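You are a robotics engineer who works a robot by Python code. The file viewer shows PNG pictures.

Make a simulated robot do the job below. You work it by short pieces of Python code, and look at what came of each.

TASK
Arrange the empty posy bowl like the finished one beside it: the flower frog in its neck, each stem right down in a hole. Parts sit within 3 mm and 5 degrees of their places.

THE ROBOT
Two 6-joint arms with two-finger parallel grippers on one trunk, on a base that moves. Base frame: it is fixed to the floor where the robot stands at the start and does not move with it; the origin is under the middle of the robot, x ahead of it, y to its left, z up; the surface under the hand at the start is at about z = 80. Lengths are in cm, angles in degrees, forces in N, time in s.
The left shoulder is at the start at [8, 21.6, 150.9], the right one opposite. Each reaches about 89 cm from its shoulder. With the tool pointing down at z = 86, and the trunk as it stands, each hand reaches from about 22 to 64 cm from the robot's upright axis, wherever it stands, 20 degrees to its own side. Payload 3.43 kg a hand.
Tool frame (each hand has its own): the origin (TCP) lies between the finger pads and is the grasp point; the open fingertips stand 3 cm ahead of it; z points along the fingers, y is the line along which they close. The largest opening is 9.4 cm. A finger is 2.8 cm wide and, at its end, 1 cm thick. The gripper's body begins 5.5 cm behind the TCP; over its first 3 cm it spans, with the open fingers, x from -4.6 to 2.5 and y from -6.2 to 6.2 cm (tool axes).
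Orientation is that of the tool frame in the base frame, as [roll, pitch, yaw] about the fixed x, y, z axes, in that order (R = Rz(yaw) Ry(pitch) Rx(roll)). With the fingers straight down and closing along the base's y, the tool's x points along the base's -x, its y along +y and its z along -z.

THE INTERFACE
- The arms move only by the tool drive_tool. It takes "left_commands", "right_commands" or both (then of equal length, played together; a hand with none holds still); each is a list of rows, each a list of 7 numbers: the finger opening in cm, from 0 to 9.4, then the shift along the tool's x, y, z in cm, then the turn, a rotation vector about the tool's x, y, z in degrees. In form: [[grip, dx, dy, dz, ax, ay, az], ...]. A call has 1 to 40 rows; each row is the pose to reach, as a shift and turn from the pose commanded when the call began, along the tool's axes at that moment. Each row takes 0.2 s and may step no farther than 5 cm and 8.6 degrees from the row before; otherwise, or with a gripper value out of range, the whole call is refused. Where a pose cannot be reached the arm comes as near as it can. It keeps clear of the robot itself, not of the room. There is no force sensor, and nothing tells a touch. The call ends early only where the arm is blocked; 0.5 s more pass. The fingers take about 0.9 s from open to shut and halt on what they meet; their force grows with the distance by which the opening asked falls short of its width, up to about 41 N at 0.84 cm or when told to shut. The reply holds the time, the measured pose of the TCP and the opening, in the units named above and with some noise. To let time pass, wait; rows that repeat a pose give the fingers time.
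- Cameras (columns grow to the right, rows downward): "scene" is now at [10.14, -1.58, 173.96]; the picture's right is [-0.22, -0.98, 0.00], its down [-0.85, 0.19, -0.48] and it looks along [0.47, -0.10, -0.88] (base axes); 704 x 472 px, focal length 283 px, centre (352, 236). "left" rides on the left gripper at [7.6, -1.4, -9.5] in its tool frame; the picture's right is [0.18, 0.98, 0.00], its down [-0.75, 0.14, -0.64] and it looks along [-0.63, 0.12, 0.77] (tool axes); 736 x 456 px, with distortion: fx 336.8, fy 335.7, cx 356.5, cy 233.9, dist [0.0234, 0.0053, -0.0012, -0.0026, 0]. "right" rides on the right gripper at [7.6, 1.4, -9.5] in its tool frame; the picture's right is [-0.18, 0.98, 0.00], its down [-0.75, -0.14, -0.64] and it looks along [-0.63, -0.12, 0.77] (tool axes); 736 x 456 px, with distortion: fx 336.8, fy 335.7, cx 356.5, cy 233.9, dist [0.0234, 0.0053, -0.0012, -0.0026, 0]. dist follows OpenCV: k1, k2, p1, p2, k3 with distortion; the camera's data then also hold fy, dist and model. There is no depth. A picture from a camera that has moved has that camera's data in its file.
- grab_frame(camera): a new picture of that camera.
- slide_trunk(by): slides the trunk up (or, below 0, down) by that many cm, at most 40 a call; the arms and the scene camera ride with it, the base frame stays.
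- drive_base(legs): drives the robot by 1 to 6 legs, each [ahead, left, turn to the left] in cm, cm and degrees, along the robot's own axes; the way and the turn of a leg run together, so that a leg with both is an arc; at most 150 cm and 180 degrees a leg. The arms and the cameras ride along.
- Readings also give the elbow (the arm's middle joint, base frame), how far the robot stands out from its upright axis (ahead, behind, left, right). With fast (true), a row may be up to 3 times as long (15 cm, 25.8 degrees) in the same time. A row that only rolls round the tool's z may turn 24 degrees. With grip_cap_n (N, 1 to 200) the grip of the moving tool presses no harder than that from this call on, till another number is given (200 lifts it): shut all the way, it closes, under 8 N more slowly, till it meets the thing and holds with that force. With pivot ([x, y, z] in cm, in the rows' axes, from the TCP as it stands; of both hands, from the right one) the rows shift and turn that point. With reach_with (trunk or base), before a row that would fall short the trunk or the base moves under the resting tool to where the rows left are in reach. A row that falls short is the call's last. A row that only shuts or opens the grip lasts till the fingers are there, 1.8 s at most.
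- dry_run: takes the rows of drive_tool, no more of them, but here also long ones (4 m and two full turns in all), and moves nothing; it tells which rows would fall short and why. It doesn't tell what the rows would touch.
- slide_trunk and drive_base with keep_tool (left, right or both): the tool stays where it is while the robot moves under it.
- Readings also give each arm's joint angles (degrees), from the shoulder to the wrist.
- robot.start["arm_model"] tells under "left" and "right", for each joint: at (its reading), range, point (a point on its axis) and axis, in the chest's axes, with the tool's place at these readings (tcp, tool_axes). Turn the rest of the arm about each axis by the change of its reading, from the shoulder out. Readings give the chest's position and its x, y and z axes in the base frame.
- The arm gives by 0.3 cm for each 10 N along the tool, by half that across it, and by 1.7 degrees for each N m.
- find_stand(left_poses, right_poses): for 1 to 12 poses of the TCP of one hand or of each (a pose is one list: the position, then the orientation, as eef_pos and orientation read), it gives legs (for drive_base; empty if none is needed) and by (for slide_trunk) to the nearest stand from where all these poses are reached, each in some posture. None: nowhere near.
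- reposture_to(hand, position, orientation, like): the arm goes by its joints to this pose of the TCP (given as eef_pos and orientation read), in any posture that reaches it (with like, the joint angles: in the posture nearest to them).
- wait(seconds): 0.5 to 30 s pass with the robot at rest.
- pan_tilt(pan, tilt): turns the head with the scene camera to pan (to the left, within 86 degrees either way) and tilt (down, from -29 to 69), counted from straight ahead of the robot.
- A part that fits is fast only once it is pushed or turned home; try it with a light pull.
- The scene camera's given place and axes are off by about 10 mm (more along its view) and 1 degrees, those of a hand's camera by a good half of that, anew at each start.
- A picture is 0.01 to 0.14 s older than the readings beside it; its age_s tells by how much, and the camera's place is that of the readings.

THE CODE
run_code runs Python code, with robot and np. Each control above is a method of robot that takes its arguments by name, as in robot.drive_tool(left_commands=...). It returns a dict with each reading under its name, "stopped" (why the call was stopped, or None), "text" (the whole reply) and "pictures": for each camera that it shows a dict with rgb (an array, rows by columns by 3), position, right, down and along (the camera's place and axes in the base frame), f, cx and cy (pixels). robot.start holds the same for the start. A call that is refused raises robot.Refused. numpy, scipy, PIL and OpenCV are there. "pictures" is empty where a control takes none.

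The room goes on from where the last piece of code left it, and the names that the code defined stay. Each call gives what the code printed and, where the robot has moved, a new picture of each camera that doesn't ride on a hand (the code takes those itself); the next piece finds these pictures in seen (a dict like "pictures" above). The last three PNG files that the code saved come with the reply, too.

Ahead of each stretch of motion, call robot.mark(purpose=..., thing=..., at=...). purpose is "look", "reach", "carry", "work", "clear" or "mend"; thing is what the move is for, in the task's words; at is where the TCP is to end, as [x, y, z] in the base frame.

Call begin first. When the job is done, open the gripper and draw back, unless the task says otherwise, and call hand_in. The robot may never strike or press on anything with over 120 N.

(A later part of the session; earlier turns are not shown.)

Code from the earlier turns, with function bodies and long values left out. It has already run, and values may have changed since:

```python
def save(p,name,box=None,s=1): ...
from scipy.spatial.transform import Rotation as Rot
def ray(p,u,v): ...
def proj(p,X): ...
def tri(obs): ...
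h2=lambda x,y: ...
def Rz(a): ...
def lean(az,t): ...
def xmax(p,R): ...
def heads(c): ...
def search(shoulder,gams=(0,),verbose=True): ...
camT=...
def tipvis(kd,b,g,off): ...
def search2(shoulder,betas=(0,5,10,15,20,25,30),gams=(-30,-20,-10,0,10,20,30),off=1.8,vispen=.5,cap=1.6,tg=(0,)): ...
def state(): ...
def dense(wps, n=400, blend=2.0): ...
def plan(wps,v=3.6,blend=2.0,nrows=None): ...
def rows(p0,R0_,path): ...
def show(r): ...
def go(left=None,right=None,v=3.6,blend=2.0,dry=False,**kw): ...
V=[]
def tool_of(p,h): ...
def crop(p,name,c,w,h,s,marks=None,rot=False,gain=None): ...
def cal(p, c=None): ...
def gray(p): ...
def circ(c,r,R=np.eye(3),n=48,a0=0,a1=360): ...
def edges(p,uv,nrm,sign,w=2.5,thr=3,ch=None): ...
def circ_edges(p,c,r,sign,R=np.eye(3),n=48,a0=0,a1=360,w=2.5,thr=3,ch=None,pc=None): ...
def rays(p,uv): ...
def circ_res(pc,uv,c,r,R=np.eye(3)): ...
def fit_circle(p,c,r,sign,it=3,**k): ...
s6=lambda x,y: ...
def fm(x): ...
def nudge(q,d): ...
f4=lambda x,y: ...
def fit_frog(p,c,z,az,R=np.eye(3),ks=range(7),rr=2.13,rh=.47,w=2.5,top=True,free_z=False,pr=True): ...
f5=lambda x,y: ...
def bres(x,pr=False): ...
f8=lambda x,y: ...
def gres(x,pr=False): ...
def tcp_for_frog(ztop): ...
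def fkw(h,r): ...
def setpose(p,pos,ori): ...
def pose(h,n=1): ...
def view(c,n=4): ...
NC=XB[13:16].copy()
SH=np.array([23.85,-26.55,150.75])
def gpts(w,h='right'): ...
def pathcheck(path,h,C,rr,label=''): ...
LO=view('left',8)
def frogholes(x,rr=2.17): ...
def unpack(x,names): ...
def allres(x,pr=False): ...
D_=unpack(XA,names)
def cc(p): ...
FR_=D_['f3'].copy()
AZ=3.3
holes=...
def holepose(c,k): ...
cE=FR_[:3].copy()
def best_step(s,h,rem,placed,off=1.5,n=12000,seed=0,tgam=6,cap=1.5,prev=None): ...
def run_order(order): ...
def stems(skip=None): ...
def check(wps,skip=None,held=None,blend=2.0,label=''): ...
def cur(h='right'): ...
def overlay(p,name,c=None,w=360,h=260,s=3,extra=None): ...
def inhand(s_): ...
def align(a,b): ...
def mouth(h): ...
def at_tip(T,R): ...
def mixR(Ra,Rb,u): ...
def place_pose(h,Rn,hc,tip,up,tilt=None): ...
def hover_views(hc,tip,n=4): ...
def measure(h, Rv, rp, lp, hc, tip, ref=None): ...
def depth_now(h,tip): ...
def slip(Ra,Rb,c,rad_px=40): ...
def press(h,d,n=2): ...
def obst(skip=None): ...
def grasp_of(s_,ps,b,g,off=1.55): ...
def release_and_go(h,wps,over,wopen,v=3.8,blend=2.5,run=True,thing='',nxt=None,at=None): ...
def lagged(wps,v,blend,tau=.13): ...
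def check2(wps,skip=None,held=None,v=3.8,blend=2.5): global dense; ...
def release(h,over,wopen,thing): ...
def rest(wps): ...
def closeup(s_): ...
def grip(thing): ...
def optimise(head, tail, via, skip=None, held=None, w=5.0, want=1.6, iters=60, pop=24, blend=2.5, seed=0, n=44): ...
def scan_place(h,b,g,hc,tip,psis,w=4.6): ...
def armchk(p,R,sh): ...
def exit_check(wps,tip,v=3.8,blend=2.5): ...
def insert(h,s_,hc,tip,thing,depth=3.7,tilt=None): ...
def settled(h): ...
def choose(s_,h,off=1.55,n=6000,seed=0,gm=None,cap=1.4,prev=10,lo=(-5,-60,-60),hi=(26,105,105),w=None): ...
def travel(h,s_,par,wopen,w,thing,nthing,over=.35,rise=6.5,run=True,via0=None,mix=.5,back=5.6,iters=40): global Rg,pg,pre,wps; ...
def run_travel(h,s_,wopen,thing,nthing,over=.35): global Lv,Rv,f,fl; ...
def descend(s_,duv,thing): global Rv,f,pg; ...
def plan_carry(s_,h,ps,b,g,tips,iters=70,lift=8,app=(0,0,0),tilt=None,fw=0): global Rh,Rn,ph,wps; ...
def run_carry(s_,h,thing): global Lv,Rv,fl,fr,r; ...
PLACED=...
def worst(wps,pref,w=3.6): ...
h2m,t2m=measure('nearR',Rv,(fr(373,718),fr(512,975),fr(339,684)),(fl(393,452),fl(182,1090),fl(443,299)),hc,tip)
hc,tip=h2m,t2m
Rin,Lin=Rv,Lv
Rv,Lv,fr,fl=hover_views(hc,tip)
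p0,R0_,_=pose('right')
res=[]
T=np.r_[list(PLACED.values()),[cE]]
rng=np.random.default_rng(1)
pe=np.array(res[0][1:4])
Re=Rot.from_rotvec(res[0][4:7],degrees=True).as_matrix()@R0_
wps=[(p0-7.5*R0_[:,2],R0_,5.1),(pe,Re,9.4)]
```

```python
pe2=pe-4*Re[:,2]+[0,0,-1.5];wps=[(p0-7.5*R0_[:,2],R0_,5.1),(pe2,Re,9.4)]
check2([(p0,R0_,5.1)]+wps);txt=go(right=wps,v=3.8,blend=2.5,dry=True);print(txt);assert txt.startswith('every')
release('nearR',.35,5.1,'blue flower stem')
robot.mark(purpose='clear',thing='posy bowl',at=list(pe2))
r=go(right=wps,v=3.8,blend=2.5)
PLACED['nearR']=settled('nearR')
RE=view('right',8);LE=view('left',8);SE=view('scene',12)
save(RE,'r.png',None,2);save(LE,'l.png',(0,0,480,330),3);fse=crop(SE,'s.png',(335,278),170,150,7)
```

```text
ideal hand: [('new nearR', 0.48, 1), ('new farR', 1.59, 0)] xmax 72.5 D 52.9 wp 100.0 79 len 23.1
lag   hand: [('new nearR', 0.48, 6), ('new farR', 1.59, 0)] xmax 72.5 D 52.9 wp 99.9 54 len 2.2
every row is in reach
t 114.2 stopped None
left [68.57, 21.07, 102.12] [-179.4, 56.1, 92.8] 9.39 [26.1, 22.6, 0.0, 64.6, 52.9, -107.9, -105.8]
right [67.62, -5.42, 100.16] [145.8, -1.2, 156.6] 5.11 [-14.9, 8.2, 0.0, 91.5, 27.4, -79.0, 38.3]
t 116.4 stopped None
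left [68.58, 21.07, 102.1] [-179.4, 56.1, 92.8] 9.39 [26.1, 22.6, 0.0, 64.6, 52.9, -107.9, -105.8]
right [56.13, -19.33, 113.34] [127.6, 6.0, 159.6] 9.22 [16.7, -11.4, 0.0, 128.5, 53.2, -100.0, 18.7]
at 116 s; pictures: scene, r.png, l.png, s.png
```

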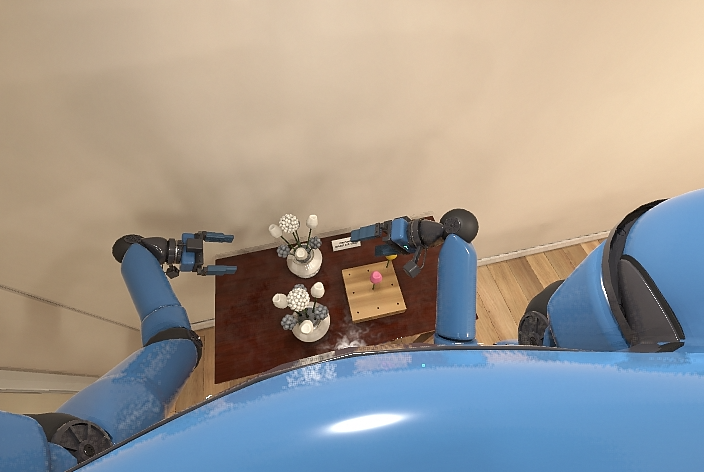

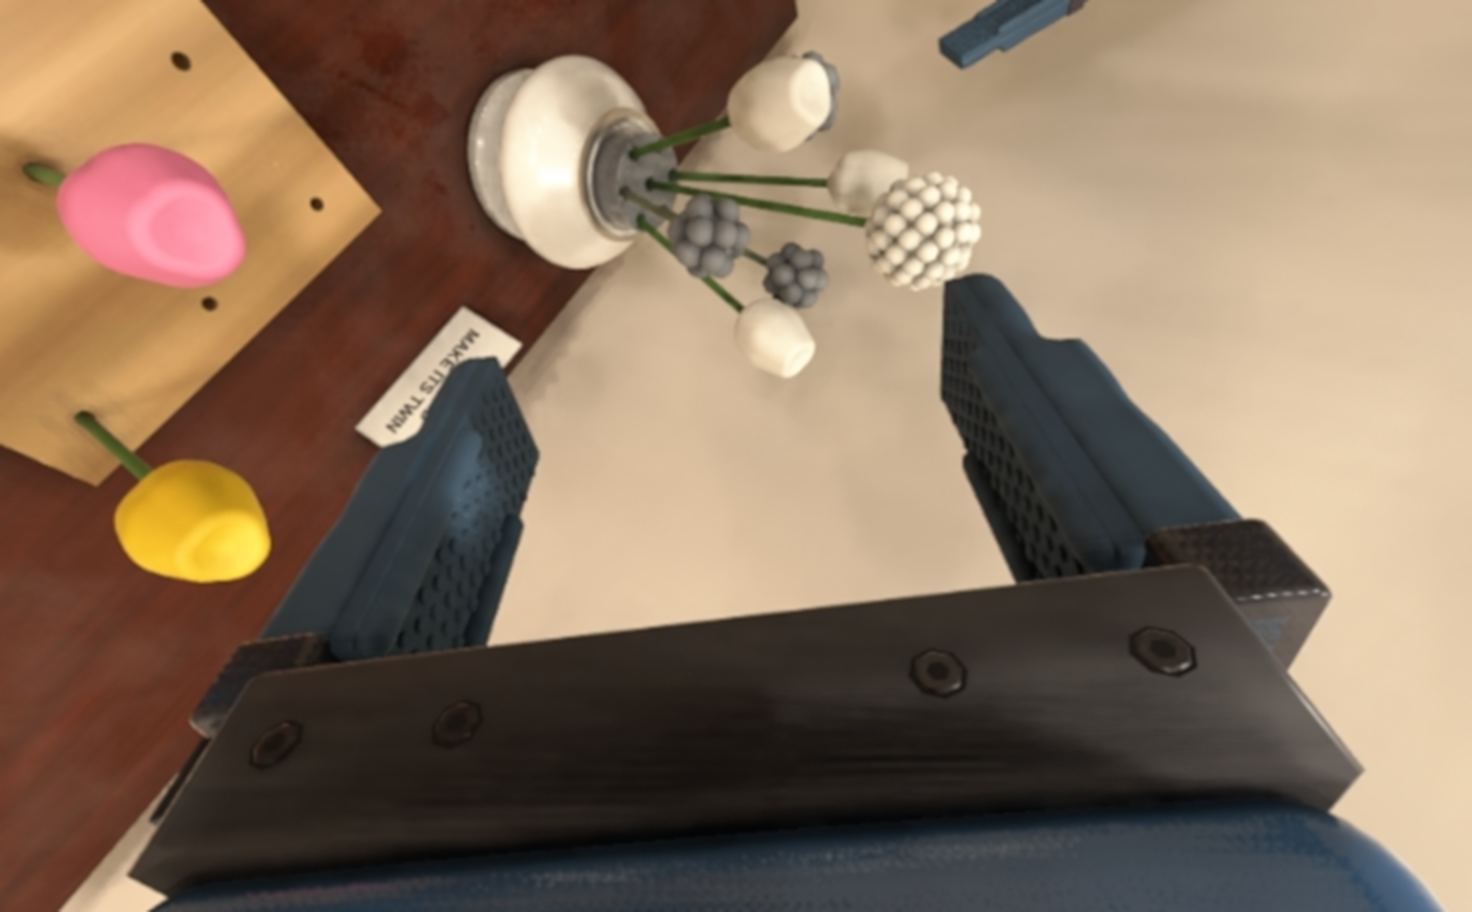

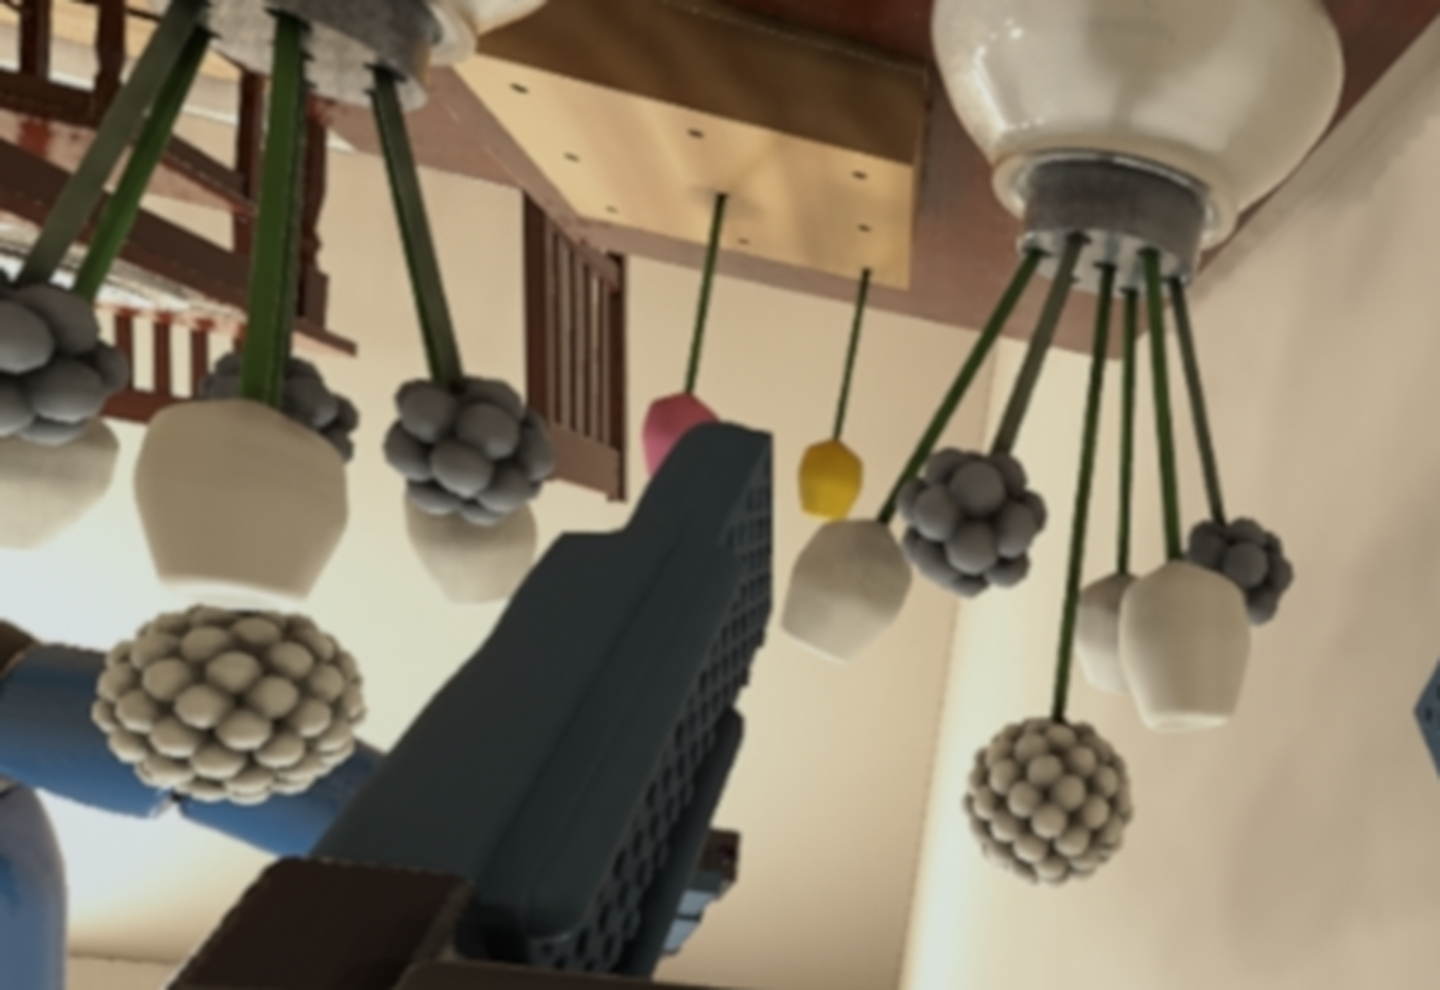

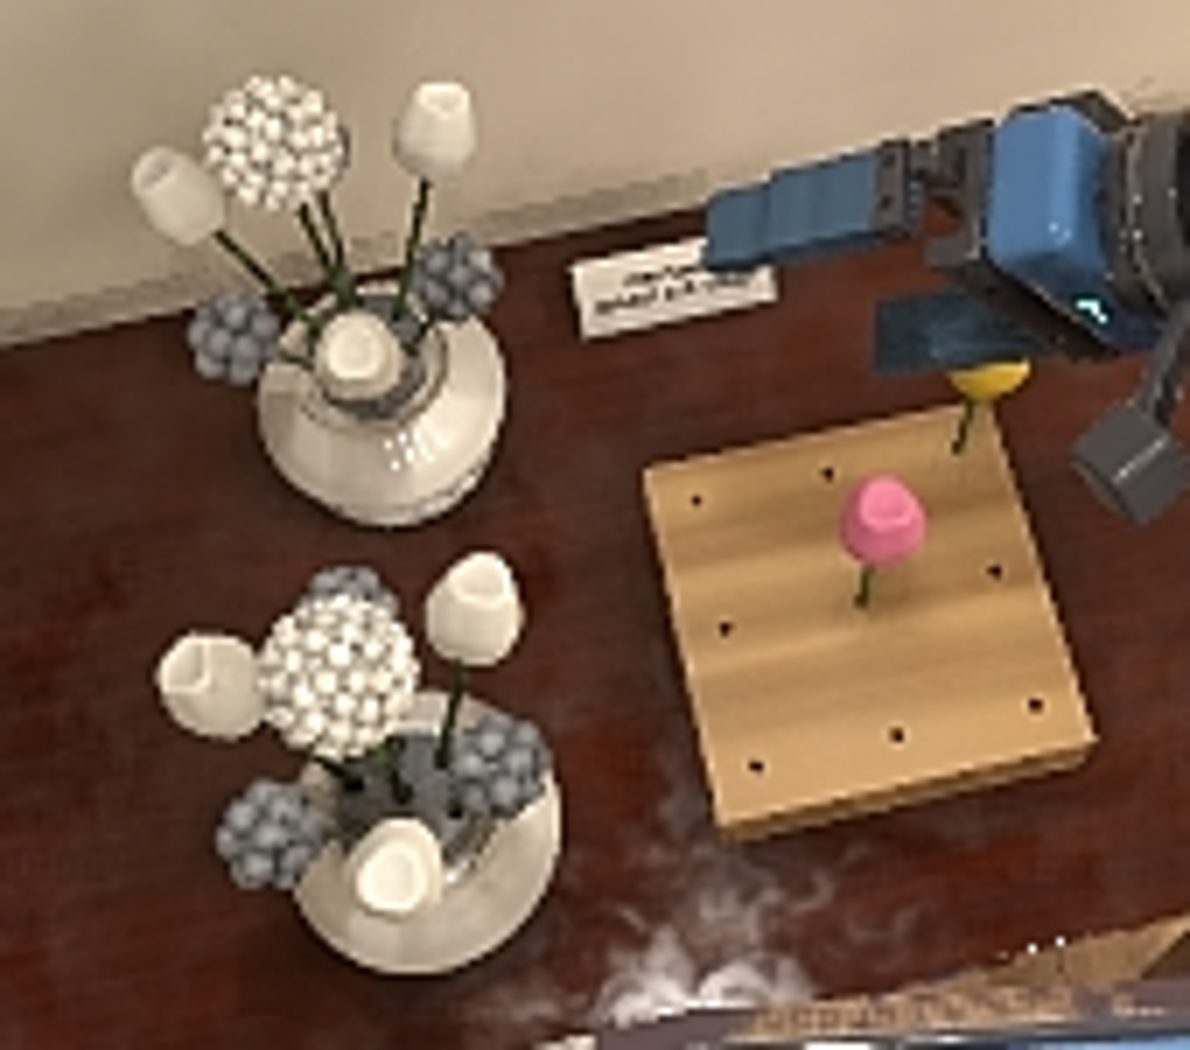

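```python
l3=lambda x,y:((x+.5)/3-.5,(y+.5)/3-.5)
ob={'c':[(LO,l3(1048,800)),(RE,h2(923,231)),(SE,fse(274,143))],
'far':[(LO,l3(1238,570)),(RE,h2(796,275))],
'farL':[(LO,l3(1185,642)),(RE,h2(868,183)),(SE,fse(180,195))],
'nearL':[(LO,l3(972,521)),(SE,fse(236,338))],
'near':[(LO,l3(848,586)),(RE,h2(780,103)),(SE,fse(360,356))],
'nearR':[(RE,h2(709,236)),(SE,fse(457,277))],
'farR':[(RE,h2(774,337)),(SE,fse(436,130)),(LO,l3(1122,632))]}
fin={'blue':9.5,'tulip':11.93,'pom':16.87}
for k,o in ob.items():
    X,e=tri([(cc(p),*uv) for p,uv in o]);m,a=mouth(k);v=X-m;L=np.linalg.norm(v);an=lean(holes[k][0],18 if holes[k][1] else 0)[:,2]
    print(k,X,'len',L.round(2),'finished',fin[holes[k][2]],'tilt',np.degrees(np.arccos(v[2]/L)).round(1),'off axis',np.degrees(np.arccos(v@an/L)).round(1),'gap',np.round(e,2))
# finished frog from the right camera's view over the last tulip
RM=[p for p in V if p['cam']=='right' and np.allclose(p['tp'],[53.23,-14.49,102.18])][0]
fF=np.r_[D_['posy'][:3],D_['posy'][4]]
crop(RM,'r.png',(565,155),130,110,8,marks=np.r_[proj(cc(RM),frogholes(fF,2.14)),proj(cc(RM),circ([*fF[:2],NC[2]*0+D_['neck'][2]],3.02))])
crop(RE,'r2.png',(310,90),110,90,9,marks=np.r_[proj(cc(RE),frogholes(FR_,2.14)),proj(cc(RE),circ(D_['neck'][:3],3.02))])
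print('finished posy shift',slip(LO,LE,(80,160),45),slip(LO,LE,(150,150),30),'bowl',slip(LO,LE,(380,32),16),'stand',slip(LO,LE,(290,42),16))
```

```text
c [ 70.84   0.87 106.93] len 16.84 finished 16.87 tilt 4.1 off axis 4.1 gap [0.03 0.07 0.07]
far [75.8   0.49 98.69] len 9.3 finished 9.5 tilt 23.1 off axis 5.3 gap [0. 0.]
farL [ 73.05   5.75 101.18] len 11.9 finished 11.93 tilt 21.8 off axis 3.8 gap [0.   0.04 0.04]
nearL [66.97  4.54 98.89] len 9.4 finished 9.5 tilt 21.4 off axis 3.4 gap [0.04 0.04]
near [ 63.61  -0.58 101.27] len 11.96 finished 11.93 tilt 21.4 off axis 3.4 gap [0.09 0.13 0.09]
nearR [67.51 -5.08 98.97] len 9.51 finished 9.5 tilt 21.8 off axis 3.8 gap [0.08 0.08]
farR [ 73.63  -5.53 101.33] len 12.03 finished 11.93 tilt 21.6 off axis 3.6 gap [0.03 0.05 0.02]
finished posy shift (array([-0.35,  0.35]), 1.0) (array([-0.15,  0.35]), 0.98) bowl (array([-5.45, 10.75]), 0.86) stand (array([0.55, 1.25]), 0.97)
at 116 s; pictures: r.png, r2.png
```

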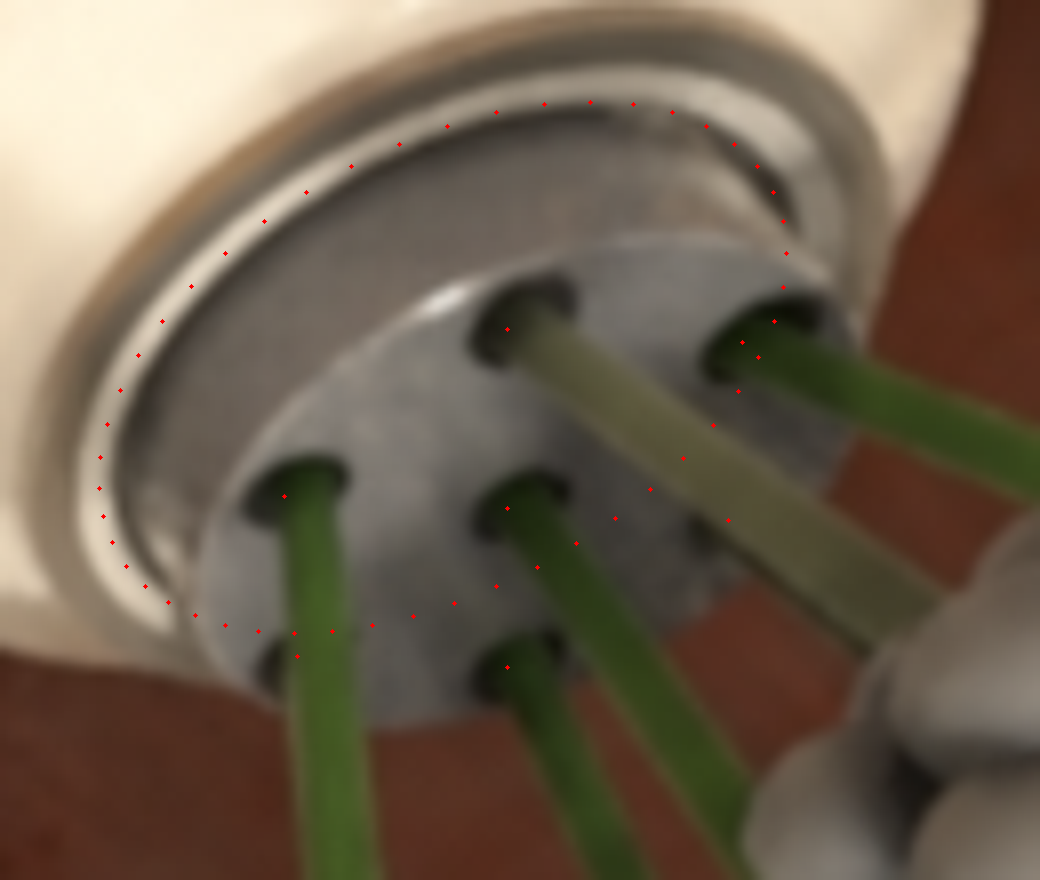

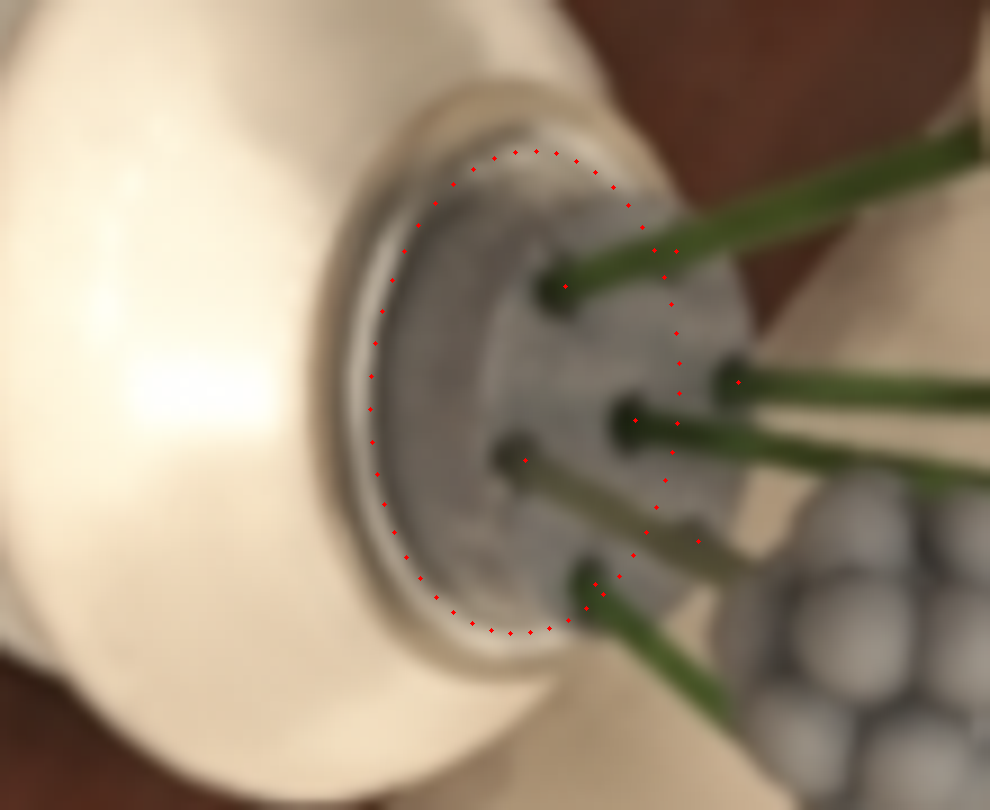

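```python
def findv(tp): return [p for p in V if p['cam']=='right' and np.allclose(p['tp'],tp)][0]
def hov(p):
    c=proj(cc(p),cE)[0];x0=int(round(np.clip(c[0],80,650)-80));return lambda x,y:(x0+(x+.5)/6-.5,(y+.5)/6-.5)
Ra=findv([73.17,7.07,107.34]);Rb=findv([62.01,-.83,107.54]);Rc=findv([66.7,-6.76,105.29]);Rd=findv([69.88,-.28,113.6])
fl_=lambda x,y:(292+(x+.5)/7-.5,50+(y+.5)/7-.5)
lines=[(Ra,hov(Ra)(597,400),hov(Ra)(594,830)),(Rb,hov(Rb)(370,595),hov(Rb)(192,1000)),(Rc,hov(Rc)(640,790),hov(Rc)(910,960)),(Rd,hov(Rd)(490,310),hov(Rd)(524,650)),(LO,fl_(705,330),fl_(797,860))]
N=[]
for p,a,b in lines:
    n=np.cross(ray(cc(p),*a)[1],ray(cc(p),*b)[1]);N.append(n/np.linalg.norm(n))
u=np.linalg.svd(np.array(N))[2][-1];u*=np.sign(u[2]);print('far stem tilt',np.degrees(np.arccos(u[2])).round(1),'az',np.degrees(np.arctan2(u[1],u[0])).round(1),'res',np.degrees(np.array(N)@u).round(2),'off axis',np.degrees(np.arccos(u@lean(AZ,18)[:,2])).round(1))
X,e=tri([(cc(LO),*fl_(828,1002)),(cc(RE),*h2(796,275))]);v=X-mouth('far')[0];print(X,np.linalg.norm(v).round(2),np.degrees(np.arccos(v[2]/np.linalg.norm(v))).round(1),e)
L2_=[(Rb,hov(Rb)(465,500),hov(Rb)(350,1000)),(Rc,hov(Rc)(540,648),hov(Rc)(950,764)),(LO,fl_(538,300),fl_(432,1255))];N=[]
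for p,a,b in L2_:
    n=np.cross(ray(cc(p),*a)[1],ray(cc(p),*b)[1]);N.append(n/np.linalg.norm(n))
u=np.linalg.svd(np.array(N))[2][-1];u*=np.sign(u[2]);print('centre stem tilt',np.degrees(np.arccos(u[2])).round(1),np.degrees(np.array(N)@u).round(2))
```

```text
far stem tilt 20.7 az 3.6 res [ 0.39 -0.17  0.12 -0.16 -0.31] off axis 2.7
[75.61  0.32 98.93] 9.44 21.4 [np.float64(0.08955293702722396), np.float64(0.0895529370272222)]
centre stem tilt 3.9 [-0.07  0.07  0.01]
at 116 s; pictures: none, as the robot has not moved
```

Request:
hand_in()

```text
Handed in.
```

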